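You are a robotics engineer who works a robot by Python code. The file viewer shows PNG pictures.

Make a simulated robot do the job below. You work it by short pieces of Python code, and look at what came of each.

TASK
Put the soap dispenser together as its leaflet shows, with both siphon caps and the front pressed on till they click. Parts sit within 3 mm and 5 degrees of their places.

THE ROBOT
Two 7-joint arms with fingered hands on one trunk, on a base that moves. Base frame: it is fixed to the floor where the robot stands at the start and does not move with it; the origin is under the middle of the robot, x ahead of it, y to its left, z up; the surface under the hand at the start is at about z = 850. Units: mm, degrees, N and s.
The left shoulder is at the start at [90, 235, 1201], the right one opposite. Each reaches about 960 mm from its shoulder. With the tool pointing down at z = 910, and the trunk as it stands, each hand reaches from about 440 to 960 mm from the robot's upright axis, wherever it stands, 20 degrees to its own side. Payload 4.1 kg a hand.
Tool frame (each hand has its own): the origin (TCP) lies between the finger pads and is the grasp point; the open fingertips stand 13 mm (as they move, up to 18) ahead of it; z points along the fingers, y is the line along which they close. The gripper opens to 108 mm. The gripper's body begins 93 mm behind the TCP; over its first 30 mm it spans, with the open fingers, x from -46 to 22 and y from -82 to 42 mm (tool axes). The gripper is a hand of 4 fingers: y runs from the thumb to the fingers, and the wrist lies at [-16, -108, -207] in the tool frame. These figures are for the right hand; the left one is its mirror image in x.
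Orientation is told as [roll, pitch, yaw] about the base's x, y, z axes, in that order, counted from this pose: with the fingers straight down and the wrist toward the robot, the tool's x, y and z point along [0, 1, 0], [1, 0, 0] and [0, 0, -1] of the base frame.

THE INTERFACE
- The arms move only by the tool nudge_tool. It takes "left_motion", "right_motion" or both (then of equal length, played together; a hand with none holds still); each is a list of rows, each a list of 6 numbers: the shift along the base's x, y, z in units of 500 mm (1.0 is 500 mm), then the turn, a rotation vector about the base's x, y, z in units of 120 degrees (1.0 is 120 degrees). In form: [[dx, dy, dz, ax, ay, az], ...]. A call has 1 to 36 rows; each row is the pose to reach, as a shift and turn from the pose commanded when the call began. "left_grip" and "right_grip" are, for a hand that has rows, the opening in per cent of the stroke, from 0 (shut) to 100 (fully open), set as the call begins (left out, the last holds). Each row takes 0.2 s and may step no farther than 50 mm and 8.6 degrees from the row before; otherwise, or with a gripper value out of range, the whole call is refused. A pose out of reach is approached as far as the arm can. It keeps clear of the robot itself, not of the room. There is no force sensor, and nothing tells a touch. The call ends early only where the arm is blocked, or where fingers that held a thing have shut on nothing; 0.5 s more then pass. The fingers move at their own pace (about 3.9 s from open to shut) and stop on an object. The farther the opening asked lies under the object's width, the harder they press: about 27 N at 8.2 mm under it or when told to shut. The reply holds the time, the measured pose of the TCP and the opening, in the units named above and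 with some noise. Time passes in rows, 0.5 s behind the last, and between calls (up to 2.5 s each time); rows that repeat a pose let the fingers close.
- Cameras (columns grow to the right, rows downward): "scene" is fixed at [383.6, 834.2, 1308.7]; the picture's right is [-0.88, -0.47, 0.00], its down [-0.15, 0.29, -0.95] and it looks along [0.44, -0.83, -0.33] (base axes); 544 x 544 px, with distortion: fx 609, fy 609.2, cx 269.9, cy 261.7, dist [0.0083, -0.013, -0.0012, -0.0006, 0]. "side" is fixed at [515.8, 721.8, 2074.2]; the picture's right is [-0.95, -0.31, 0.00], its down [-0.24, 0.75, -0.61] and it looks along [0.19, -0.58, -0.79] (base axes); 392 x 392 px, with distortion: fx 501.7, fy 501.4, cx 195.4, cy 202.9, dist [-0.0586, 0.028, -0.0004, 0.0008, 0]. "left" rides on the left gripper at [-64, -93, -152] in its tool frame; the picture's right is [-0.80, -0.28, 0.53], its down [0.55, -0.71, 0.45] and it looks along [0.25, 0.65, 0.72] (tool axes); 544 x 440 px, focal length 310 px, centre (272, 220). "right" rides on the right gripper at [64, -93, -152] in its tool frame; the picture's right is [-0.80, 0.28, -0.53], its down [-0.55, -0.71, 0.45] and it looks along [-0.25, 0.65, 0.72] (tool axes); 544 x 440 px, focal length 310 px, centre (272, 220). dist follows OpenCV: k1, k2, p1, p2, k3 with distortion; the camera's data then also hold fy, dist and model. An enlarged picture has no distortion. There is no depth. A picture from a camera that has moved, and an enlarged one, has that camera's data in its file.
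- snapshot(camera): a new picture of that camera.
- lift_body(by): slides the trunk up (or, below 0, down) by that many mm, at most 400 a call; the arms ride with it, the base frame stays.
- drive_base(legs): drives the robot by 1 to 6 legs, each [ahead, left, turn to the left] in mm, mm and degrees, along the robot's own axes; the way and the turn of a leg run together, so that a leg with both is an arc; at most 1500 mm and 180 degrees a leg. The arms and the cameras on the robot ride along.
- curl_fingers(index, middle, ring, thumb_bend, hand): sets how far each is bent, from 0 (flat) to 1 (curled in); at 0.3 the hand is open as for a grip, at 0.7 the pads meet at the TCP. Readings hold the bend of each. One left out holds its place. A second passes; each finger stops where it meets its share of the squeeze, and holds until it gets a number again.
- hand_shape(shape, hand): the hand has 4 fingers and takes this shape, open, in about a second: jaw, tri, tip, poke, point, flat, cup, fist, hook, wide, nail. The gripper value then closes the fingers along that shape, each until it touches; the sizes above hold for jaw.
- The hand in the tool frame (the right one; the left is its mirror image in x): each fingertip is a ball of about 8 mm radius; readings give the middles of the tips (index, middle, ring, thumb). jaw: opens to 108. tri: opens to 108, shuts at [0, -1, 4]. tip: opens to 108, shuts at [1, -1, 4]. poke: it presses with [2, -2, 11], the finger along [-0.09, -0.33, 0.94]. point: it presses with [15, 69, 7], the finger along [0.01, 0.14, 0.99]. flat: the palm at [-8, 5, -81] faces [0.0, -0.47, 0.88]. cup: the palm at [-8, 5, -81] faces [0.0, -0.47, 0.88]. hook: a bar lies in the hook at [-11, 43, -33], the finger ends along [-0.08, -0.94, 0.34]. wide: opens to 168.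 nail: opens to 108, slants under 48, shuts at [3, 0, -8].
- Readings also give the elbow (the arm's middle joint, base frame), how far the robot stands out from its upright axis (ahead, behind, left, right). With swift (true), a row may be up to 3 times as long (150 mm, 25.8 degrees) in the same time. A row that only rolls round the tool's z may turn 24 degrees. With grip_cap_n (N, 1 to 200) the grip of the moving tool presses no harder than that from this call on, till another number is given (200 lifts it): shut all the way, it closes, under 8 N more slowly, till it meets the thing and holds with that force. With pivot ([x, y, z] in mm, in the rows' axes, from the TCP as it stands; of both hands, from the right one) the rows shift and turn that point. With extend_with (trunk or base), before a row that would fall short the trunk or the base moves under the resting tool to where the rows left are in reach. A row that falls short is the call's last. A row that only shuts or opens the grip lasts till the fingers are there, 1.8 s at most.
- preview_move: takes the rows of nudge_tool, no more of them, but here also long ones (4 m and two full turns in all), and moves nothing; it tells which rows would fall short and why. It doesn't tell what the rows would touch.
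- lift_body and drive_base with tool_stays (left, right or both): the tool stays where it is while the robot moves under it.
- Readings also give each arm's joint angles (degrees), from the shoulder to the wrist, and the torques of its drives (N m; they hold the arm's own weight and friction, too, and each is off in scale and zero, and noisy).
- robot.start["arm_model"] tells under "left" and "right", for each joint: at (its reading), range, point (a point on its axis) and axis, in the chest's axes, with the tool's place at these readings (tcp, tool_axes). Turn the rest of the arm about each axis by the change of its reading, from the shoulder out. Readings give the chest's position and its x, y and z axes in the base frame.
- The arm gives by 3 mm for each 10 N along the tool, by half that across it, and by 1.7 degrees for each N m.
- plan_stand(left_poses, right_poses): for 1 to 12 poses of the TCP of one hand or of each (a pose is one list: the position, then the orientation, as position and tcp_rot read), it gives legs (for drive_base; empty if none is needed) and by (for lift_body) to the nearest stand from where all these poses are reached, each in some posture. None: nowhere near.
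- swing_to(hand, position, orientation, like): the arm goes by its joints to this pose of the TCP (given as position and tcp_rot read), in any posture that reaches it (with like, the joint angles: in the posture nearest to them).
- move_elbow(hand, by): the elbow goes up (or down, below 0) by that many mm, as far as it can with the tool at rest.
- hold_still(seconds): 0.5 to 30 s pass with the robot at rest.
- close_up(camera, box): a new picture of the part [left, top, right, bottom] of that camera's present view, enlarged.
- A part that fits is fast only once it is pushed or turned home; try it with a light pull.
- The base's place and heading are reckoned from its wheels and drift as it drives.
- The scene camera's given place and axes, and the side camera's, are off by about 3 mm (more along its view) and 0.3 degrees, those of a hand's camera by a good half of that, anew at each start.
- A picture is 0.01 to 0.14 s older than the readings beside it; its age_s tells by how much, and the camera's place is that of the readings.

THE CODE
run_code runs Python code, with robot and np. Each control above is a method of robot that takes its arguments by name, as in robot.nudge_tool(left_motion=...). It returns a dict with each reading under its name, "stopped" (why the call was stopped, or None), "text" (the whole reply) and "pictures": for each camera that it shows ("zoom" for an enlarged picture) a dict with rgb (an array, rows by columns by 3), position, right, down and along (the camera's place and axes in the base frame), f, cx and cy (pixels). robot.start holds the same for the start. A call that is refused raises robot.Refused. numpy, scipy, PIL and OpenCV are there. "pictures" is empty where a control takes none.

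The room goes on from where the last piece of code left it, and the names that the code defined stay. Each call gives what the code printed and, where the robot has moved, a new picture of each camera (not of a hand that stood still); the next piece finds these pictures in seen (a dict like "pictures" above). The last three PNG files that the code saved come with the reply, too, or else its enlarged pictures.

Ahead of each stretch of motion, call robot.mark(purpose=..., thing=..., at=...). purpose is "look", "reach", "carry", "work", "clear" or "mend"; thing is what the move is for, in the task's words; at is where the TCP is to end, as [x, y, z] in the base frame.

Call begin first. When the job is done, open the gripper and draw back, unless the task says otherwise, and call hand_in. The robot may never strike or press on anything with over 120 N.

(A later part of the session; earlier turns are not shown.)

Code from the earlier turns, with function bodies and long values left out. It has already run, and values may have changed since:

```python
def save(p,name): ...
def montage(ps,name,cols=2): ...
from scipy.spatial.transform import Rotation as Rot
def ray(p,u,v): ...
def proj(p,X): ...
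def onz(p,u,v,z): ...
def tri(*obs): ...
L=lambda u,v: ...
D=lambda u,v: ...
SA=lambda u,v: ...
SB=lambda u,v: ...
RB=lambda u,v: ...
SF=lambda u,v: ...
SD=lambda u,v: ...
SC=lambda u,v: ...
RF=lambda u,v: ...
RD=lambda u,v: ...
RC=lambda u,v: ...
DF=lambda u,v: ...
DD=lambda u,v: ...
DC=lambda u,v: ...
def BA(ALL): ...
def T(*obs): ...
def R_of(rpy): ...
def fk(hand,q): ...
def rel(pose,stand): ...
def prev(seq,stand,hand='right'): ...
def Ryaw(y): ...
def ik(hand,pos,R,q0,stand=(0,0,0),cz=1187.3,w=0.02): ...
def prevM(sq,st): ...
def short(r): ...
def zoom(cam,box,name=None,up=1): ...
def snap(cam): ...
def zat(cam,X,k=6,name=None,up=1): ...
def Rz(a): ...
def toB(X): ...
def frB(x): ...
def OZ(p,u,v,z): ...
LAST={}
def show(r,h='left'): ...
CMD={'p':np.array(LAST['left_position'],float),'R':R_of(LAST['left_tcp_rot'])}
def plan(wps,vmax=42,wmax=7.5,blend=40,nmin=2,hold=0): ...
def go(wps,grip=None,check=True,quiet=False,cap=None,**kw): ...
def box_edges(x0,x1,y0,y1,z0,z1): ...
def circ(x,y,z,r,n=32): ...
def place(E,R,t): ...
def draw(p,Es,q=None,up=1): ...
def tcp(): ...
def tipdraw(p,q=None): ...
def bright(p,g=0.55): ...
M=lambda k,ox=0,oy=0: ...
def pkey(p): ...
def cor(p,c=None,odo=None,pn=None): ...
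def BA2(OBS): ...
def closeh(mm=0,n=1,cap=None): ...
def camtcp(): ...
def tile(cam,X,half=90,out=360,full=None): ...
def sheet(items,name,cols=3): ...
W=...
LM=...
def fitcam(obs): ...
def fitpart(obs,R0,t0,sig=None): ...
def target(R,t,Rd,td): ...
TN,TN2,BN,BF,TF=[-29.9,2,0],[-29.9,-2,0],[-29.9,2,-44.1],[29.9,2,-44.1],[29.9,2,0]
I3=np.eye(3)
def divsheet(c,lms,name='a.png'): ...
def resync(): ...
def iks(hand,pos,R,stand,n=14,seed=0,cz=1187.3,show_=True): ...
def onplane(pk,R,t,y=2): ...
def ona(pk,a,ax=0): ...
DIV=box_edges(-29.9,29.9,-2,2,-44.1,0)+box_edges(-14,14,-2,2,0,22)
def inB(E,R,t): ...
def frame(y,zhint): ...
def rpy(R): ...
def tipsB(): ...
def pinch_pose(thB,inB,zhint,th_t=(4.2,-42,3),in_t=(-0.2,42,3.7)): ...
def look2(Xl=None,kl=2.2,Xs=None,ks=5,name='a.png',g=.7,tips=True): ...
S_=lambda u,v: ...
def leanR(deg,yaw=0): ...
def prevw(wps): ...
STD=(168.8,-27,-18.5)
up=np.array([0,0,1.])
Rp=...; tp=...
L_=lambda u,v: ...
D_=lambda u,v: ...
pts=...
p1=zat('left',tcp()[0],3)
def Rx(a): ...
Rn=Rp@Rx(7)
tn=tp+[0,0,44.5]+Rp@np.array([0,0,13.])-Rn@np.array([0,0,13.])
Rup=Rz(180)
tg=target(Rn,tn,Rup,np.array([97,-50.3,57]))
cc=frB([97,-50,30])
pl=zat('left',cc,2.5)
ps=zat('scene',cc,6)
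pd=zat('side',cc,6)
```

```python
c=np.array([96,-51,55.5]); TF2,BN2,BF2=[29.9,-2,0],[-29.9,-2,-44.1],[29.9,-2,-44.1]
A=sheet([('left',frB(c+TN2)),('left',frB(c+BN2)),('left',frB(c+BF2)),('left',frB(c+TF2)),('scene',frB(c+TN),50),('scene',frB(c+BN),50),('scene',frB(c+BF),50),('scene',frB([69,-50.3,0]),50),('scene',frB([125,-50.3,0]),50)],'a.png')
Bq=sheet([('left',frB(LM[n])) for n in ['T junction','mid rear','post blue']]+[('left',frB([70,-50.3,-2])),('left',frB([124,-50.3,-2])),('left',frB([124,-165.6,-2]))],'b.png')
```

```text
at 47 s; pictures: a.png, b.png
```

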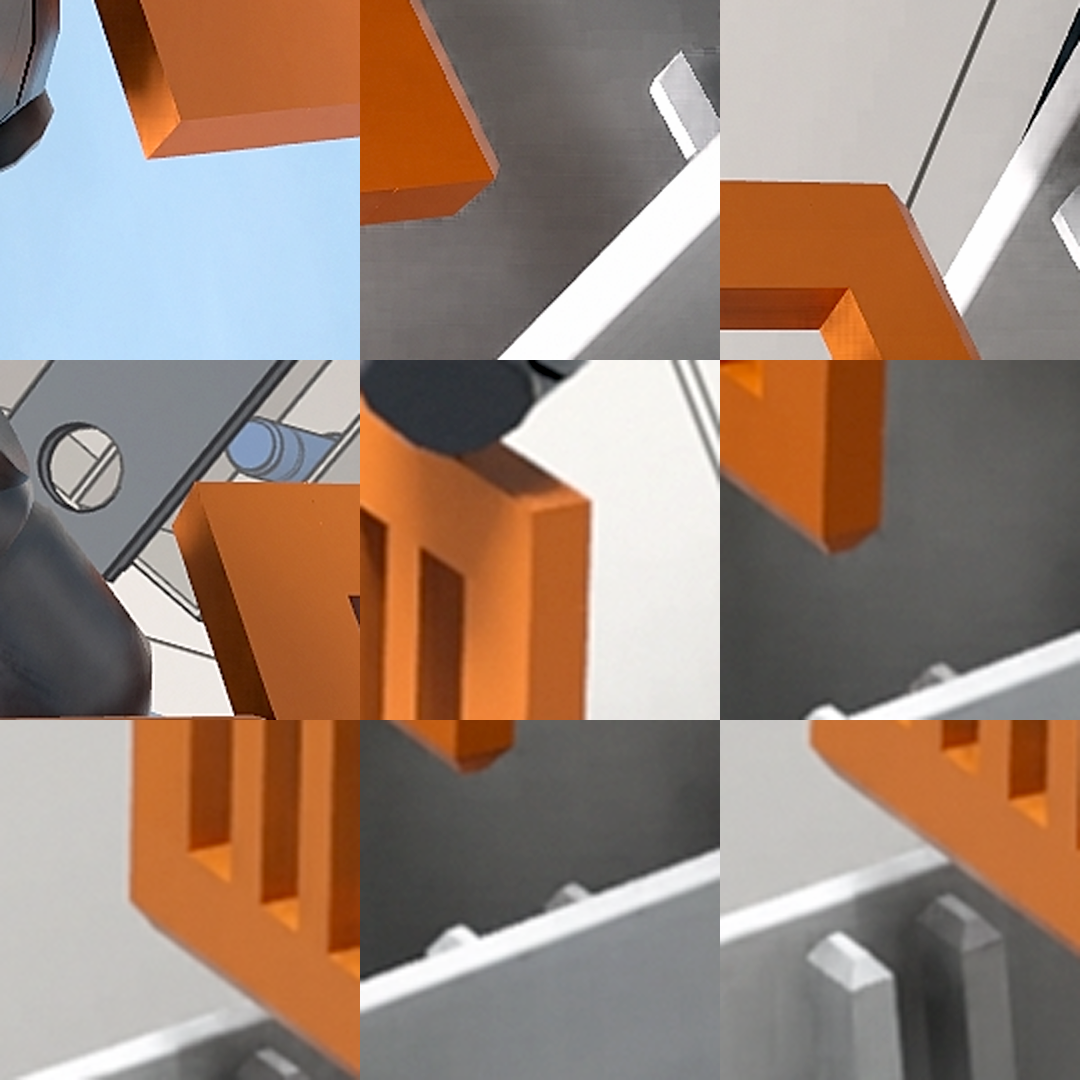

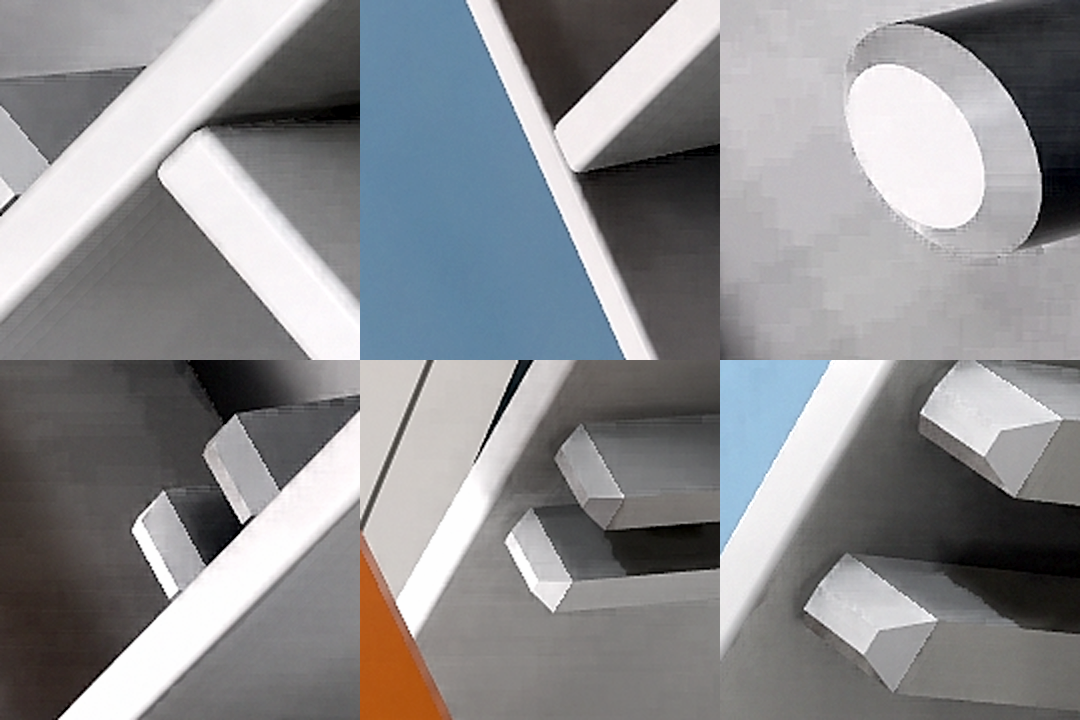

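```python
fitcam([('T junction',Bq(180,149)),('mid rear',Bq(565,151)),('post blue',Bq(916,146))])
for k,o in {'far a':[Bq(523.5,561.5),A(845.5,941.5)],'far b':[Bq(572,477),A(954,903)],'near a':[Bq(133,528),A(458,926)],'near b':[Bq(204,454),A(569,885)]}.items():
    X,e=T(*o); print(k,toB(X),e)
print('walls',ona(Bq(100,668),0.3,2),ona(Bq(160,665),0.3,2),ona(Bq(880,365),0.3,2),ona(Bq(828,362),0.3,2))
R,t=fitpart([(TN2,A(179,122)),(TN,A(148,159)),(BN2,A(492,180)),(BN,A(455,215)),(BF2,A(887,184)),(TF2,A(198,483)),(TF,A(174,526)),(TN,A(531,514)),(TN2,A(591,499)),(BN,A(822,540)),(BN2,A(881,524)),(BF,A(131,898))],I3,c)
for e in ([-29.9,0,-46],[29.9,0,-46]): print(R@e+t)
```

```text
cam fix [-0.62  0.68 -1.85  0.   -0.22  0.21] res px [ 6.  0. -3.  2. -2. -2.]
far a [124.47 -46.06  -1.39] [0.1, 0.1]
far b [124.68 -54.05  -1.49] [0.1, 0.1]
near a [ 71.56 -45.94  -1.29] [0.1, 0.1]
near b [ 71.59 -53.78  -1.39] [0.0, 0.0]
walls [ 66.87 -39.7    0.3 ] [ 64.69 -44.38   0.3 ] [ 127.39 -170.58    0.3 ] [ 129.93 -169.66    0.3 ]
part t [ 97.45 -52.16  56.28] rotvec [ 6.39  0.51 -1.52] res px [ 4.  0.  2.  1. -0. -1. -4. -1.  1. -1.  3.  2.  4.  3. -1. -3. -2.  0.  0. -6. -1. -3. -1. -3.] sd [0.08 0.11 0.06 0.17 0.1  0.14]
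[ 67.22 -46.26  10.88]
[127.   -47.81  10.25]
at 47 s; pictures: none, as the robot has not moved
```

```python
c=np.array([97.1,-50.0,47.8]); tg=target(R,t,I3,c)
r=go([tg],vmax=4,wmax=3); camtcp()
def divsheet2(c):
    return sheet([('left',frB(c+TN2)),('left',frB(c+BN2)),('left',frB(c+BF2)),('scene',frB(c+TN),50),('scene',frB(c+BN),50),('scene',frB(c+BF),50)]+[('left',frB(LM[n])) for n in ['T junction','mid rear','post blue']],'a.png')
A=divsheet2(c)
```

```text
5 rows; cmd [909.64 271.57 964.25]
t 48.9 stopped None
  position [910.5, 271.4, 964.9]
  tcp_rot [38.5, -2.0, -17.2]
  opening 22.8
  bend [0.6, 0.97, 0.99, 0.62]
  fingertips [[0.0, 19.6, 4.3], [9.0, -2.4, -57.8], [26.7, -6.4, -66.6], [1.2, -21.7, 2.8]]
  joint angles [32.3, 77.2, -43.5, 119.7, 22.9, -83.6, 42.0]
  joint torques [13.87, 14.79, 7.48, 1.3, -1.41, -0.22, -0.1]
  elbow [560.6, 467.9, 1125.8]
  chest [176.0, -28.4, 1186.0] robot [168.8, -27.0, -18.5]
read-cmd [ 0.86 -0.17  0.65] cam-cmd [ 0.26 -1.68 -0.35]
at 49 s; pictures: scene, left, side, a.png
```

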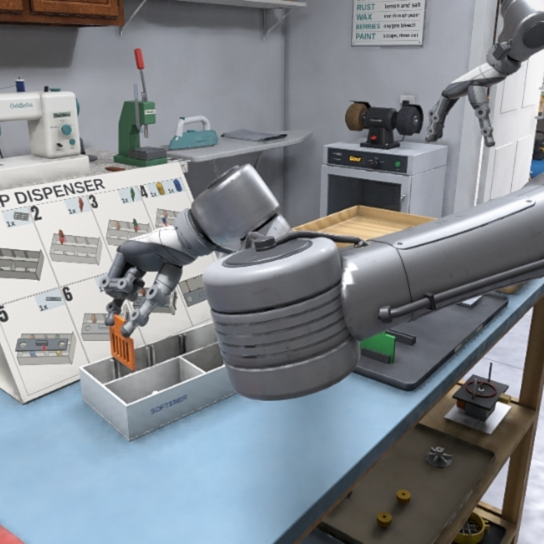

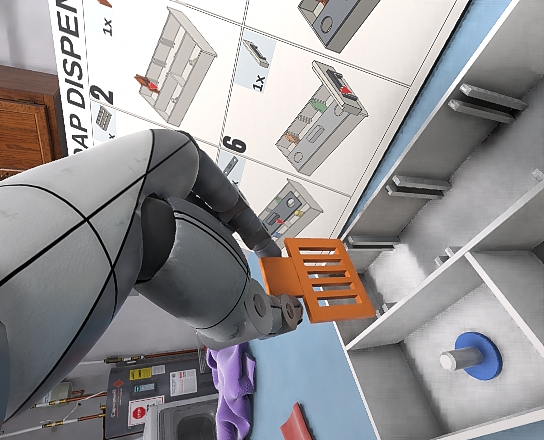

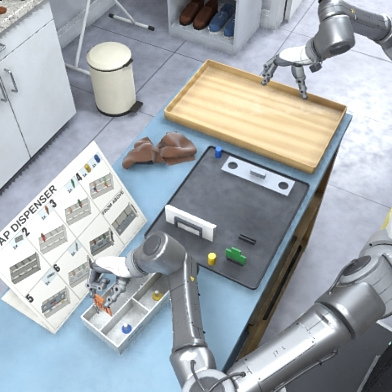

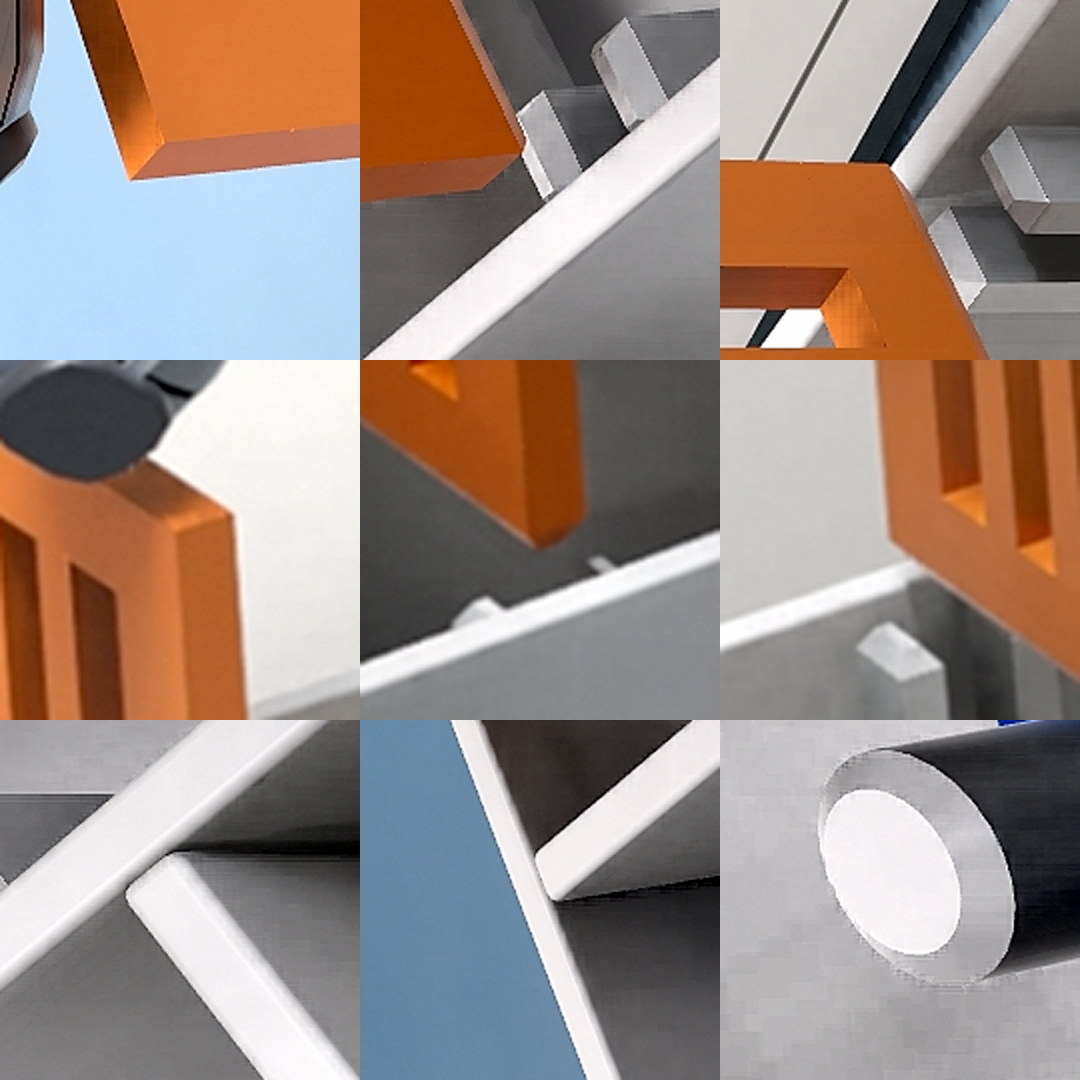

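```python
fitcam([('T junction',A(149,872)),('mid rear',A(544,877)),('post blue',A(892,872))])
R,t=fitpart([(TN2,A(163,143)),(TN,A(131,181)),(BN2,A(519,156)),(BN,A(483,190)),(BF2,A(888,165)),(TN,A(176,532)),(TN2,A(234,516)),(BN,A(528,537)),(BN2,A(585,519)),(BF,A(891,537))],I3,c)
bb=[R@e+t for e in ([-29.9,0,-46],[29.9,0,-46])]; print(bb)
assert abs(bb[0][1]+50)<2 and abs(bb[0][0]-67.2)<2
t1=target(R,t,I3,np.array([97.1,-50,46.5])); t2=target(R,t,I3,np.array([97.1,-50,34]))
r=go([t1,t2],vmax=3.5,blend=1); camtcp()
cc=frB([97,-50,15]); pl=zat('left',cc,2.5); ps=zat('scene',cc,7)
montage([draw(p,[inB(DIV,I3,np.array([97.1,-50,34]))]) for p in (pl,ps)],'a.png')
```

```text
cam fix [ 0.22  0.69 -1.45  0.03 -0.08  0.15] res px [10.  1. -3.  2. -2. -4.]
part t [ 97.72 -50.    48.1 ] rotvec [ 0.64  0.23 -0.23] res px [ 5.  1.  3.  1.  1. -1. -5.  0.  2.  0. -2.  0. -2. -2.  1. -1.  1. -3. -1.  1.] sd [0.08 0.14 0.08 0.19 0.11 0.18]
[array([ 67.64, -49.36,   2.23]), array([127.44, -49.6 ,   1.99])]
7 rows; cmd [909.05 271.96 950.14]
t 50.8 stopped None
  position [908.6, 271.0, 949.9]
  tcp_rot [38.2, -2.4, -16.7]
  opening 22.8
  bend [0.6, 0.97, 0.99, 0.62]
  fingertips [[0.0, 19.6, 4.3], [9.0, -2.4, -57.8], [26.7, -6.4, -66.6], [1.2, -21.7, 2.8]]
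  joint angles [31.6, 76.9, -45.0, 119.2, 21.3, -82.7, 44.0]
  joint torques [13.95, 14.52, 7.54, 1.34, -1.28, -0.33, -0.15]
  elbow [562.0, 466.7, 1122.3]
  chest [176.2, -28.4, 1186.0] robot [168.8, -27.0, -18.5]
read-cmd [-0.45 -0.96 -0.24] cam-cmd [-0.9  -1.16  0.07]
at 51 s; pictures: scene, left, side, a.png
```

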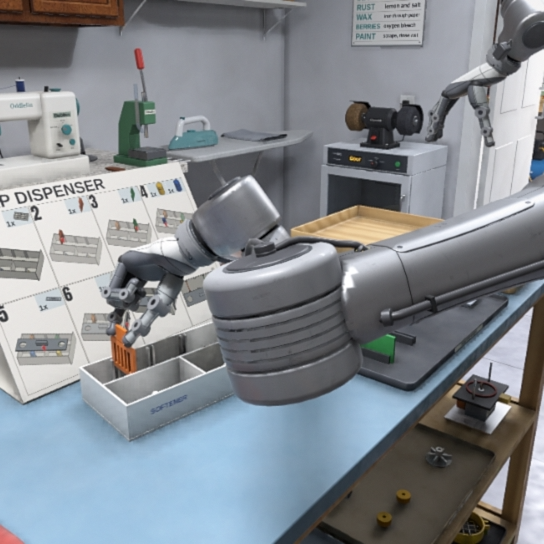

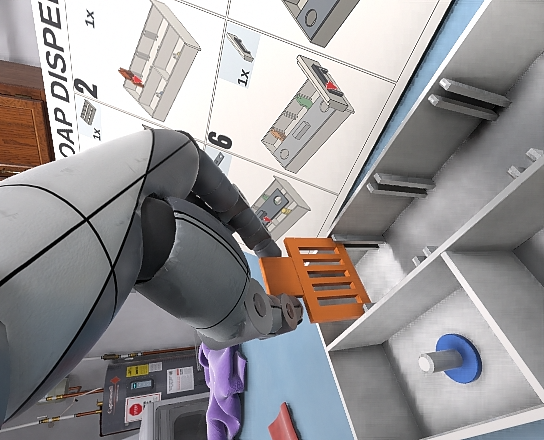

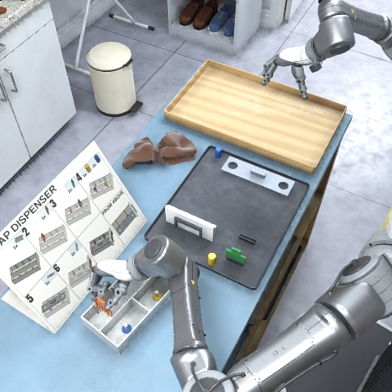

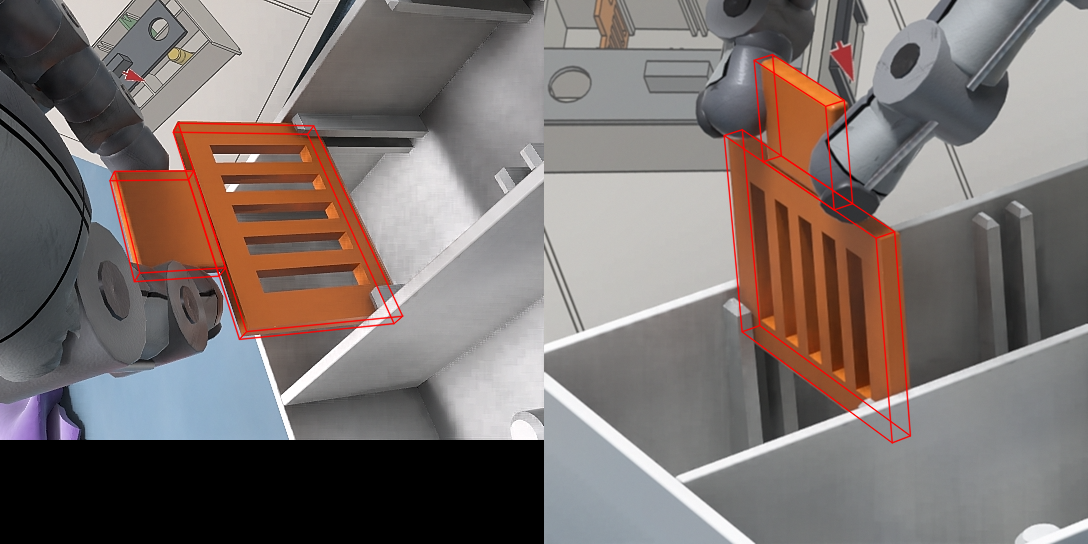

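```python
r=go([(CMD['p']+[0.4,0.6,-35.8],CMD['R'])],vmax=8); camtcp()
ps0=zat('scene',frB([97,-50,8]),8)
robot.mark(purpose='clear',thing='orange divider',at=(CMD['p']+[-4,-12,30]).tolist())
r=go([(CMD['p']+[0,0,1],CMD['R'])],grip=36,nmin=2,quiet=True)
ps=zat('scene',frB([97,-50,8]),8); pl=zat('left',frB([97,-50,0]),2.5)
montage([draw(p,[inB(DIV,I3,np.array([97.1,-50,-3]))]) for p in (ps0,ps,pl)],'a.png'); print(LAST['left_opening'],tipsB())
```

```text
7 rows; cmd [909.45 272.56 914.34]
t 53.5 stopped None
  position [908.8, 272.4, 912.4]
  tcp_rot [38.2, -2.4, -16.7]
  opening 22.7
  bend [0.6, 0.97, 0.99, 0.62]
  fingertips [[-0.1, 19.9, 4.8], [9.0, -2.4, -57.8], [26.7, -6.4, -66.6], [1.1, -20.0, 3.8]]
  joint angles [29.1, 74.5, -46.5, 116.7, 17.2, -80.4, 45.3]
  joint torques [12.55, 14.32, 7.09, 1.97, -1.18, -0.31, -0.04]
  elbow [555.0, 464.3, 1101.7]
  chest [176.0, -28.5, 1186.0] robot [168.8, -27.0, -18.5]
read-cmd [-0.65 -0.16 -1.94] cam-cmd [-0.3  -1.36 -0.03]
35.0 [[121.53 -43.76  11.08]
 [ 90.79 -74.56  60.11]
 [ 87.18 -64.94  76.98]
 [ 69.21 -46.86  10.21]]
at 55 s; pictures: scene, left, side, a.png
```

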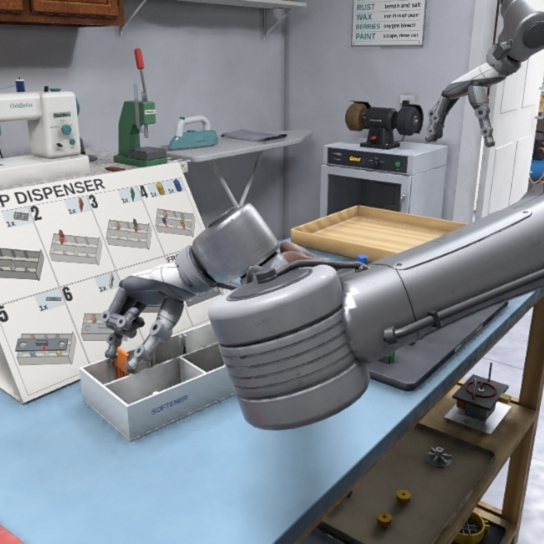

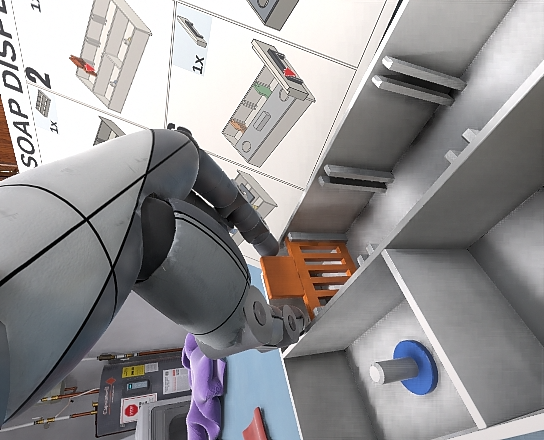

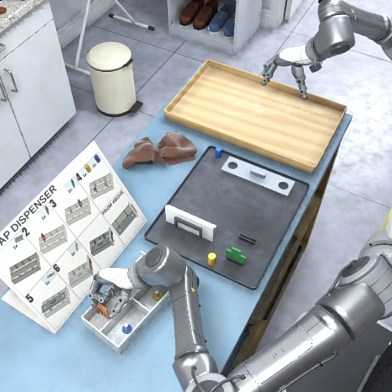

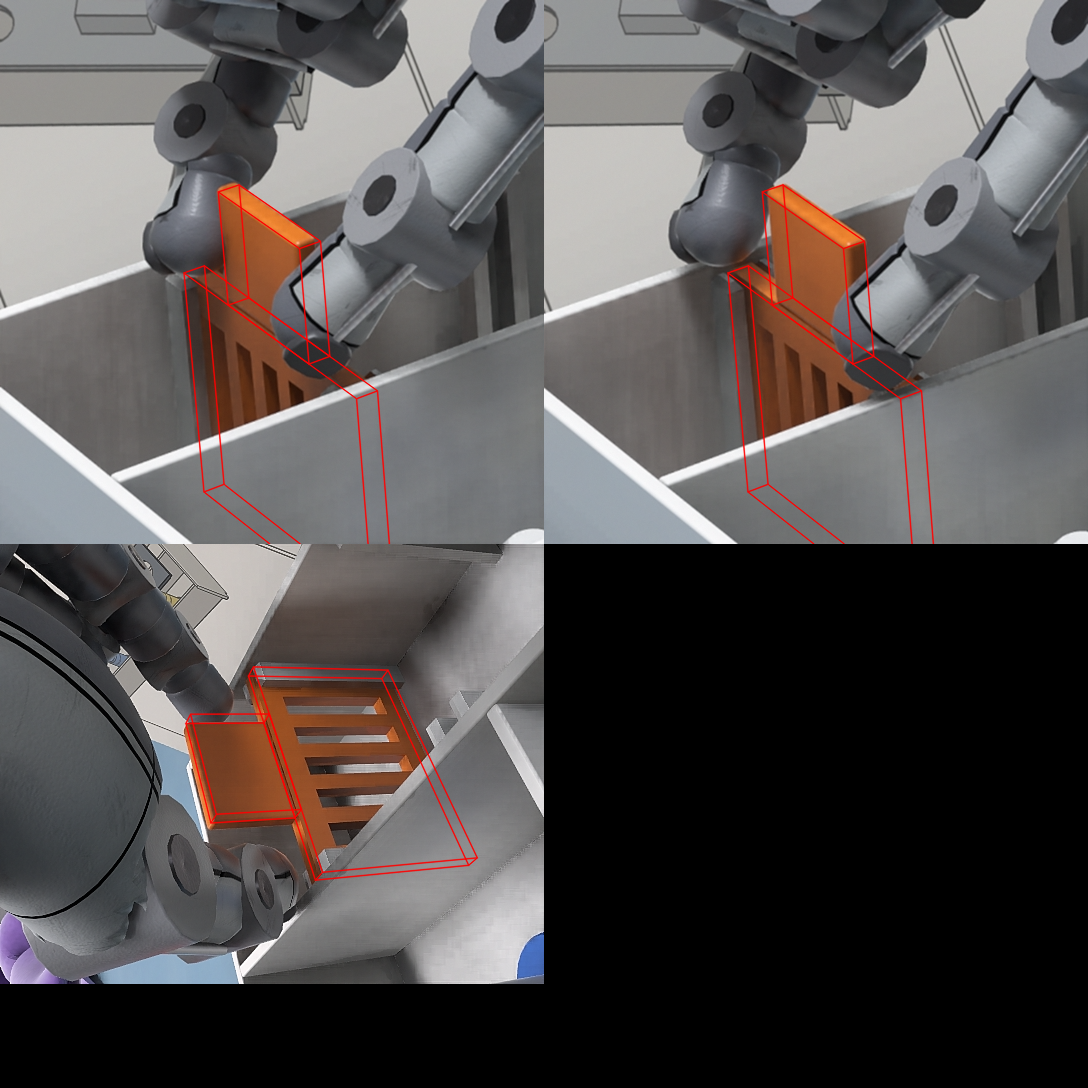

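```python
# green divider's pose from the earlier pictures
G0=toB((W['gr c1']+W['gr c2'])/2)+Rz(9.5)@np.array([29.9,0,0])
Rgr,tgr=fitpart([(TN,M('l3_gr',544)(957,361)),(TN,SD(902,319)),(TN2,M('l3_gr',544)(941,332)),(TN2,SD(909.5,314)),(TN2,RD(549,224)),(TF,SD(696,256)),(TF2,RD(717,128)),(TF,RD(710,123)),(BN,SD(895,472)),(BF,SD(692,407))],Rz(9.5),G0)
print(frB(tgr))
def edge_pinch(R,t,lean,z=13):
    thB=R@np.array([-14-8,0,z])+t; iB=R@np.array([14+7,0,z])+t
    return pinch_pose(thB,iB,np.sin(np.radians(lean))*R[:,1]-np.cos(np.radians(lean))*up,th_t=(1.3,-21,3.8),in_t=(-0.8,21,4.5))
pq,Rq=edge_pinch(Rgr,tgr,20); print(pq,rpy(Rq))
robot.mark(purpose='reach',thing='green divider',at=pq.tolist())
prevw([(CMD['p']+[0,-5,60],CMD['R']),(pq+[0,0,65],Rq),(pq,Rq)])
r=go([(CMD['p']+[0,-5,65],CMD['R']),(pq+[0,0,70],Rq),(pq+[0,0,24],Rq)],grip=42,blend=30); camtcp(); print((tipsB()-tgr)@Rgr)
cc=frB(tgr+[0,0,15]); pl=zat('left',cc,3); ps=zat('scene',cc,8); pd=zat('side',cc,8)
montage([draw(dict(p,**tipdraw(bright(p,.8))),[inB(DIV,Rgr,tgr)]) for p in (pl,ps,pd)],'a.png')
```

```text
part t [ -69.45 -397.01   -1.49] rotvec [-2.44  0.03  9.5 ] res px [ 1.  2.  0.  0. -2. -2.  0. -1.  2. -0. -0.  0. -1.  3. -3.  1. -0.  0. -0. -2.] sd [0.24 0.32 0.43 1.46 0.71 0.61]
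[636.17   0.37 898.9 ]
[635.5   -0.61 915.72] [19.65 -1.63 -7.77]
left hand would fall short: row 2, 3 (row 2: the arm would meet the robot's body; short by 135.0 mm and 7.0 degrees; another posture of the arm reaches the last pose; with extend_with the robot looks for a place from which the rows are in reach)
Traceback (most recent call last):
  File "code53", line 12, in <module>
    r=go([(CMD['p']+[0,-5,65],CMD['R']),(pq+[0,0,70],Rq),(pq+[0,0,24],Rq)],grip=42,blend=30); camtcp(); print((tipsB()-tgr)@Rgr)
  File "code15", line 28, in go
    assert t.startswith('every row'),t
           ~~~~~~~~~~~~^^^^^^^^^^^^^
AssertionError: left hand would fall short: row 9, 10, 11, 12, 13, 14 (row 9: the arm would meet the robot's body; short by 24.0 mm and 1.0 degrees; another posture of the arm reaches the last pose; with extend_with the robot looks for a place from which the rows are in reach)
left fingertips at the last pose, as now bent (base frame): [[661.0, -3.0, 935.0], [628.0, -9.0, 991.0], [627.0, 5.0, 1005.0], [609.0, 5.0, 936.0]]
at 55 s; pictures: scene, side
```

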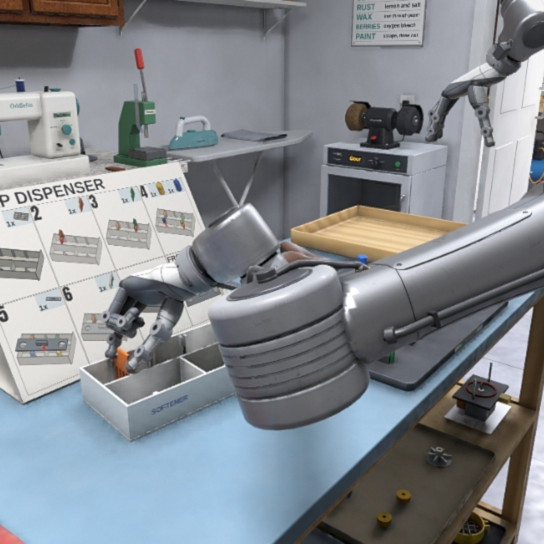

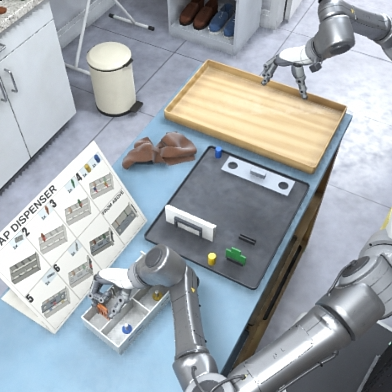

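```python
for ln in (35,10,0,-15,-30):
    pq,Rq=edge_pinch(Rgr,tgr,ln); print(ln,end=' ')
    prevw([(CMD['p']+[0,-5,60],CMD['R']),(pq+[0,0,50],Rq),(pq,Rq)])
    iks('left',pq,Rq,STD,n=6)
for dz in (100,200):
  for ln in (15,0):
    pq,Rq=edge_pinch(Rgr,tgr,ln); print(dz,ln,end=' ')
    prevw([(CMD['p']+[0,-5,60-dz],CMD['R']),(pq+[0,0,50-dz],Rq),(pq-[0,0,dz],Rq)])
```

```text
35 left hand would fall short: row 2, 3 (row 2: the arm would meet the robot's body; short by 97.0 mm and 2.0 degrees; another posture of the arm reaches the last pose; with extend_with the robot looks for a place from which the rows are in reach)
   left [ 115.   25. -121.  125. -107.   87.  -59.] 19 [ 659.   32. 1366.]
10 left hand would fall short: row 2, 3 (row 2: the arm would meet the robot's body; short by 146.0 mm and 11.0 degrees; another posture of the arm reaches the last pose; with extend_with the robot looks for a place from which the rows are in reach)
   left [ 107.   46. -113.  138. -124.   83.  -52.] 6 [ 689.  173. 1350.]
0 left hand would fall short: row 2, 3 (row 2: joint 4, 6 at its end (1 is at the shoulder); short by 168.0 mm and 17.0 degrees; another posture of the arm reaches the last pose; with extend_with the robot looks for a place from which the rows are in reach)
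   left [  99.   56. -105.  142. -131.   81.  -54.] 2 [ 690.  250. 1318.]
   left [  10.  -21.  -17.  142.  -38. -115.    1.] 0 [350.  10. 843.]
-15 left hand would fall short: row 2, 3 (row 2: joint 4, 6 at its end (1 is at the shoulder); short by 164.0 mm and 23.0 degrees; the last pose is in reach with the trunk moved by -100.0 mm; with extend_with the robot looks for a place from which the rows are in reach)
-30 left hand would fall short: row 2, 3 (row 2: joint 4, 6 at its end (1 is at the shoulder); short by 158.0 mm and 29.0 degrees; another posture of the arm reaches the last pose; with extend_with the robot looks for a place from which the rows are in reach)
   left [  11.   57.  -12.  142. -135.   76. -103.] 2 [499. 448. 987.]
100 15 every row is in reach
100 0 every row is in reach
200 15 every row is in reach
200 0 every row is in reach
at 55 s; pictures: scene, side
```

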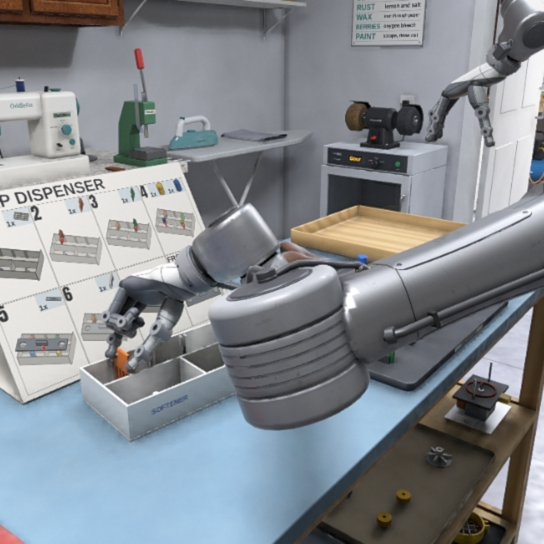

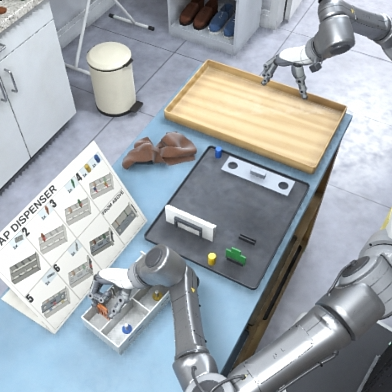

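```python
pq,Rq=edge_pinch(Rgr,tgr,15); dz=np.array([0,0,120.])
p3,R3=edge_pinch(I3,np.array([97.1,-165.4,-3]),15)
prevw([(CMD['p'],CMD['R']),(pq+[0,0,50]-dz,Rq),(pq-dz,Rq),(pq+[0,0,40]-dz,Rq),(pq+[40,50,85]-dz,Rq),(p3+[0,0,85]-dz,R3),(p3-dz,R3)])
robot.mark(purpose='clear',thing='orange divider',at=(CMD['p']+dz).tolist())
z0=LAST['chest position'][2]
r=robot.lift_body(by=120); show(r); CMD['p']=CMD['p']+dz; camtcp()
robot.mark(purpose='reach',thing='green divider',at=pq.tolist())
r=go([(pq+[6,6,62],Rq),(pq+[0,0,24],Rq)],grip=42,blend=20); camtcp(); print((tipsB()-tgr)@Rgr)
cc=frB(tgr+[0,0,15]); pl=zat('left',cc,3); ps=zat('scene',cc,8); pd=zat('side',cc,8)
montage([draw(dict(p,**tipdraw(bright(p,.8))),[inB(DIV,Rgr,tgr)]) for p in (pl,ps,pd)],'a.png')
```

```text
every row is in reach
t 57.4 stopped None
  position [908.8, 272.9, 1033.7]
  tcp_rot [38.2, -2.4, -16.7]
  opening 34.4
  bend [0.56, 0.93, 0.95, 0.57]
  fingertips [[0.7, 25.4, 5.0], [8.9, -4.8, -52.6], [27.1, -7.2, -59.9], [2.8, -25.9, 2.0]]
  joint angles [29.3, 74.7, -47.0, 116.8, 17.1, -80.3, 45.7]
  joint torques [13.91, 15.42, 7.56, 2.41, -1.2, -0.28, -0.1]
  elbow [555.8, 462.9, 1226.0]
  chest [178.1, -29.0, 1307.6] robot [168.7, -27.0, -18.5]
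read-cmd [-0.65  0.34 -1.64] cam-cmd [-0.4  -0.66 -0.93]
13 rows; cmd [635.56  -0.29 939.84]
t 62.3 stopped None
  position [636.1, 1.1, 940.6]
  tcp_rot [15.1, -1.4, -7.7]
  opening 39.5
  bend [0.54, 0.93, 0.95, 0.55]
  fingertips [[-0.2, 29.1, 4.6], [8.6, -3.5, -51.3], [27.1, -7.2, -59.9], [2.1, -28.8, 3.0]]
  joint angles [0.9, 2.5, -37.7, 130.5, -36.6, -107.6, 25.8]
  joint torques [6.38, -3.56, -2.03, 6.78, -0.82, 0.41, -0.09]
  elbow [343.4, 168.1, 922.7]
  chest [176.0, -30.7, 1306.9] robot [168.7, -27.0, -18.5]
read-cmd [0.54 1.39 0.76] cam-cmd [-1.01 -0.39 -0.  ]
[[ 28.78   1.35  38.12]
 [ -5.12  -8.5   93.07]
 [ -9.85   6.38 106.72]
 [-29.18   0.65  38.59]]
at 62 s; pictures: scene, right, left, side, a.png
```

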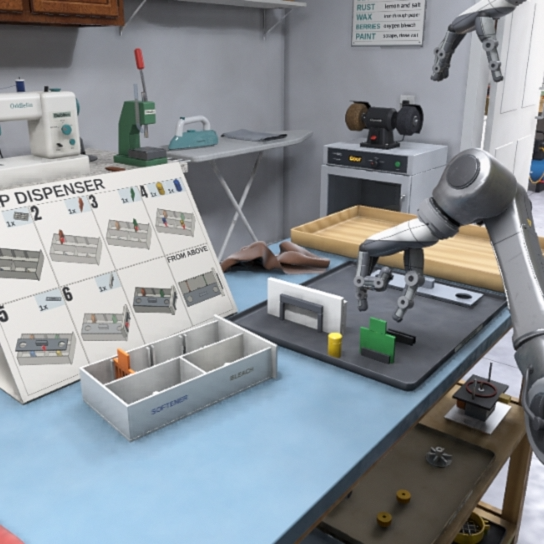

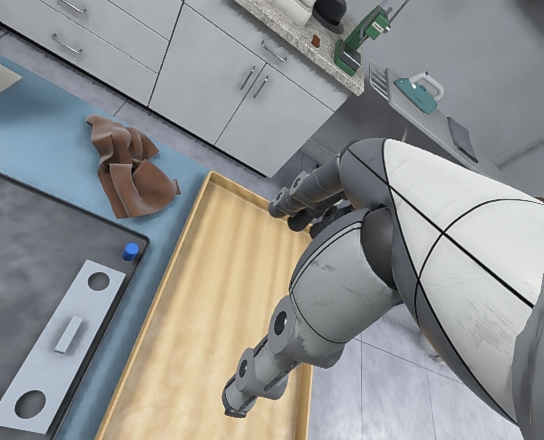

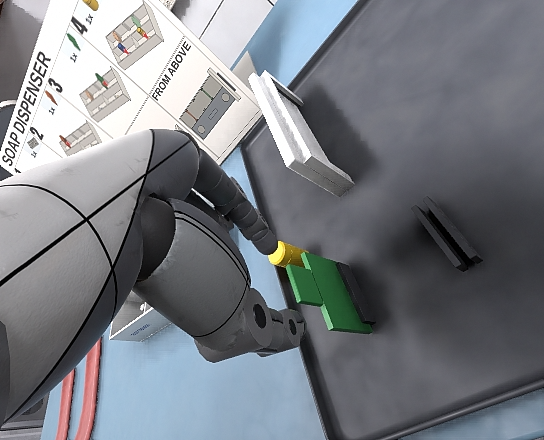

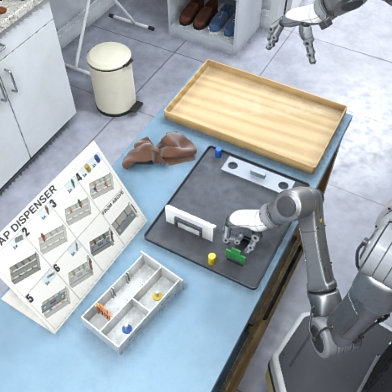

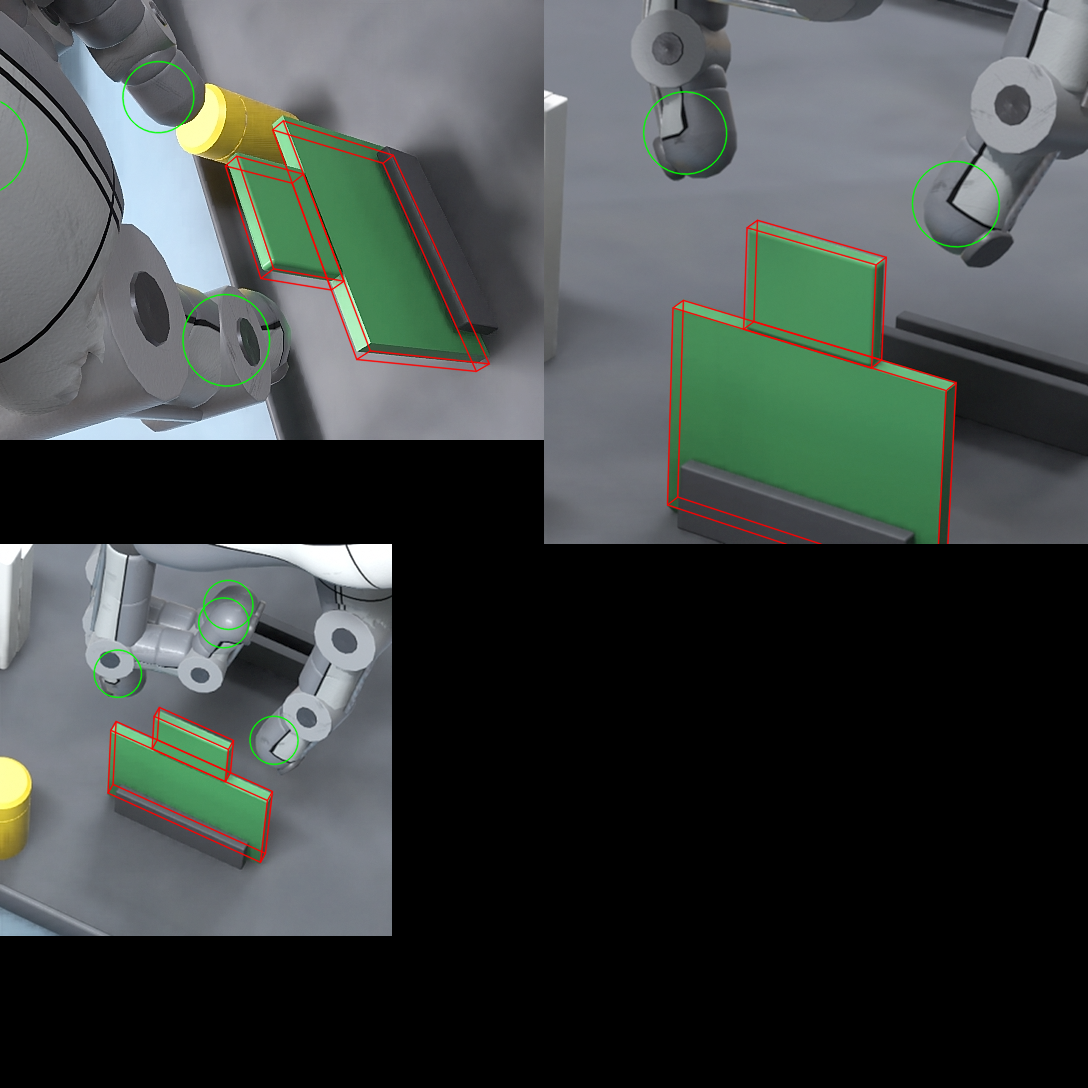

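```python
L_=lambda u,v:(pl,u,v); S_=lambda u,v:(ps,u-544,v); D_=lambda u,v:(pd,u,v-544)
for k,m in dict(a=TN,b=TN2,c=TF,d=TF2).items(): LM['g'+k]=Rgr@np.array(m,float)+tgr
fitcam([('ga',L_(361,352)),('gb',L_(371,343)),('gc',L_(272,124)),('gd',L_(282,116))])
o={}
for k,ob in {'index':[L_(171,98),S_(696,143),D_(122,676)],'thumb':[L_(249,330),S_(961,212),D_(277,744)]}.items():
    X,e=T(*ob); o[k]=(toB(X)-tgr)@Rgr; print(k,o[k],e)
```

```text
cam fix [-0.14  1.24 -0.19 -0.03  0.    0.02] res px [-4.  1. -0.  1.  1.  0.  2. -1.]
index [26.97  0.42 35.96] [0.3, 0.2, 0.4]
thumb [-29.73  -1.17  35.36] [0.5, 0.9, 0.9]
at 62 s; pictures: none, as the robot has not moved
```

```python
r=go([(CMD['p']+[1,-0.2,-22.5],CMD['R'])],grip=35,vmax=10,quiet=True); camtcp()
r=closeh(0,cap=4); print((tipsB()-tgr)@Rgr)
cc=frB(tgr+[0,0,5]); pl=zat('left',cc,3); ps=zat('scene',cc,8); pd=zat('side',cc,10)
montage([draw(bright(p,.8),[inB(DIV,Rgr,tgr)]) for p in (pl,ps,pd)],'a.png')
```

```text
read-cmd [-0.26  0.59 -0.54] cam-cmd [-0.26 -0.28  0.9 ]
t 65.0 stopped None
  position [636.2, -0.0, 916.8]
  tcp_rot [15.1, -1.4, -7.7]
  opening 23.6
  bend [0.61, 0.96, 0.98, 0.61]
  fingertips [[-1.4, 19.2, 4.2], [8.9, -4.8, -56.9], [27.1, -6.6, -64.7], [0.5, -21.7, 3.4]]
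  joint angles [-1.3, 3.3, -38.0, 127.9, -36.4, -103.4, 28.2]
  joint torques [6.18, -3.72, -1.58, 6.91, -1.06, 0.36, -0.06]
  elbow [328.4, 173.2, 920.1]
  chest [176.0, -30.6, 1306.9] robot [168.8, -27.0, -18.5]
[[ 19.33  -0.38  14.02]
 [ -6.13 -10.01  74.64]
 [ -8.94   4.89  87.49]
 [-21.62  -0.51  14.12]]
at 65 s; pictures: scene, left, side, a.png
```

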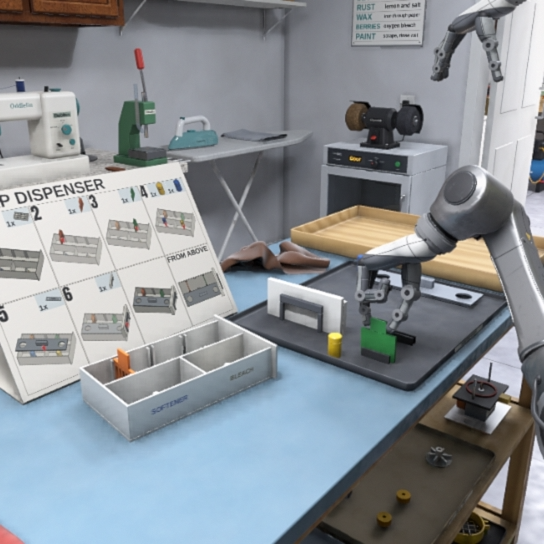

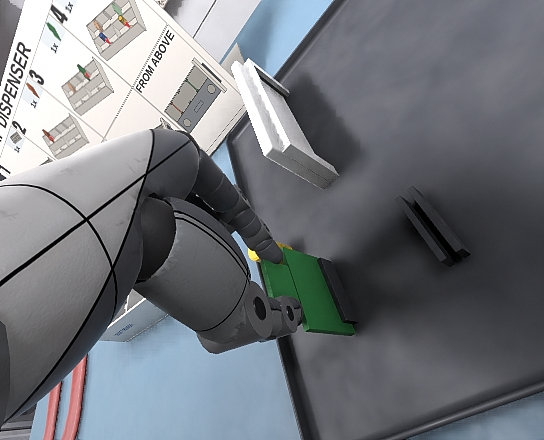

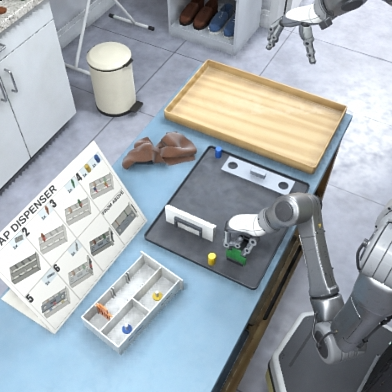

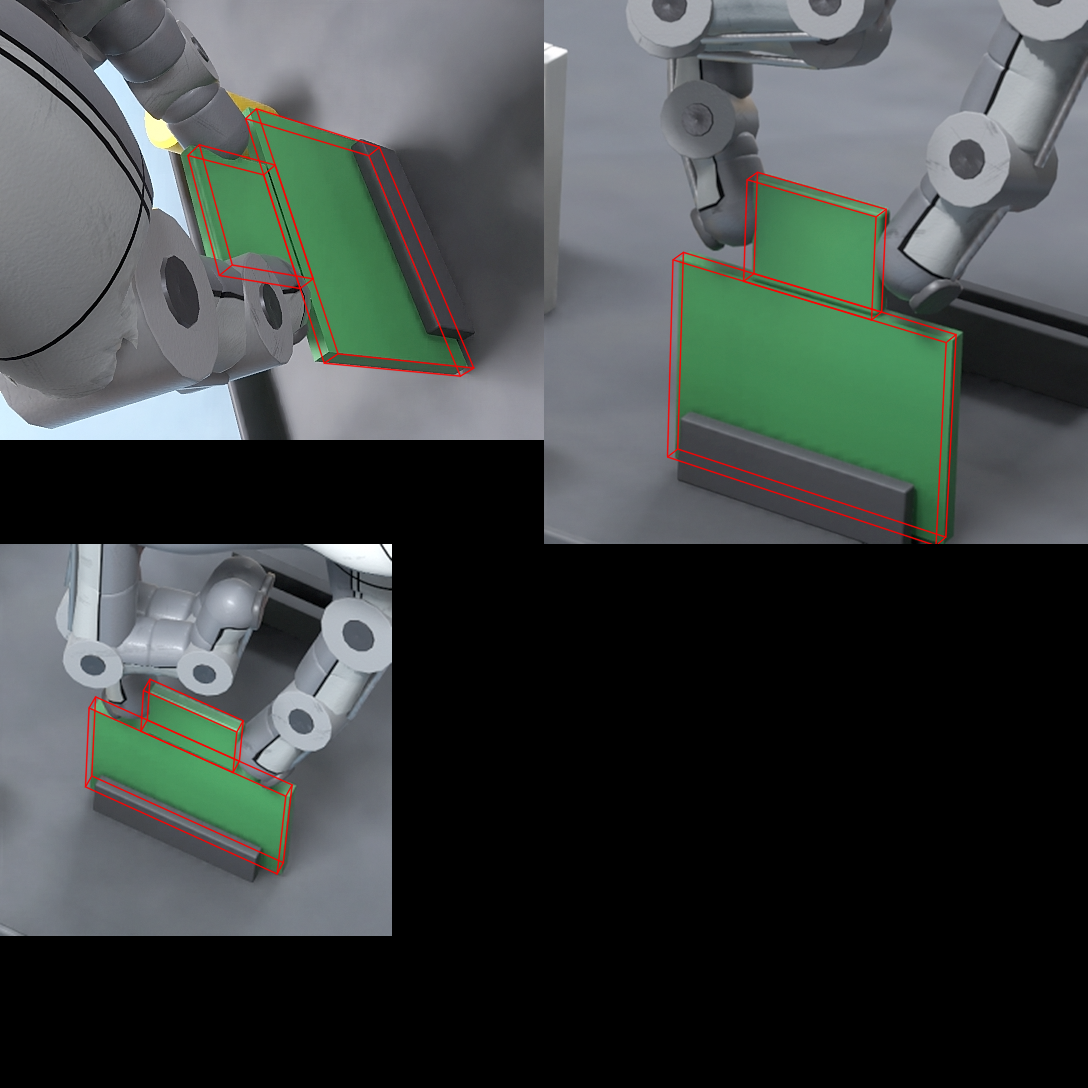

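```python
c=np.array([97.1,-165.4,52]); tg=target(Rgr,tgr+[-1,0,0],I3,c); print(tg[0],rpy(tg[1]))
robot.mark(purpose='carry',thing='green divider',at=(tg[0]-[0,0,54]).tolist())
r=go([(CMD['p']+[0,1.5,48],CMD['R']),(CMD['p']+[50,70,80],CMD['R']),(tg[0]+[0,0,28],tg[1]),tg],vmax=28,blend=[18,30,14]); camtcp()
A=sheet([('left',frB(c+TN2)),('left',frB(c+BN2)),('left',frB(c+BF2)),('scene',frB(c+TN),50),('scene',frB(c+BN),50),('scene',frB(c+BF),50)]+[('left',frB(LM[n])) for n in ['T junction','near rib3 b','post yellow']],'a.png')
```

```text
[871.68 160.4  970.78] [ 17.19  -1.76 -17.19]
16 rows; cmd [871.68 160.4  970.78]
t 69.3 stopped None
  position [871.1, 161.3, 971.8]
  tcp_rot [17.3, -1.8, -17.1]
  opening 22.1
  bend [0.61, 0.98, 1.0, 0.62]
  fingertips [[-1.4, 19.2, 4.2], [9.1, -3.4, -59.8], [27.0, -6.2, -67.2], [1.0, -20.8, 3.9]]
  joint angles [16.5, 20.0, -1.9, 114.4, 0.6, -92.4, 4.3]
  joint torques [14.28, 6.67, 1.07, 6.52, -0.86, 0.54, -0.08]
  elbow [491.3, 247.8, 969.4]
  chest [176.3, -29.8, 1307.6] robot [168.8, -27.0, -18.5]
read-cmd [-0.58  0.9   1.02] cam-cmd [-1.32 -0.4   0.74]
at 69 s; pictures: scene, left, side, a.png
```

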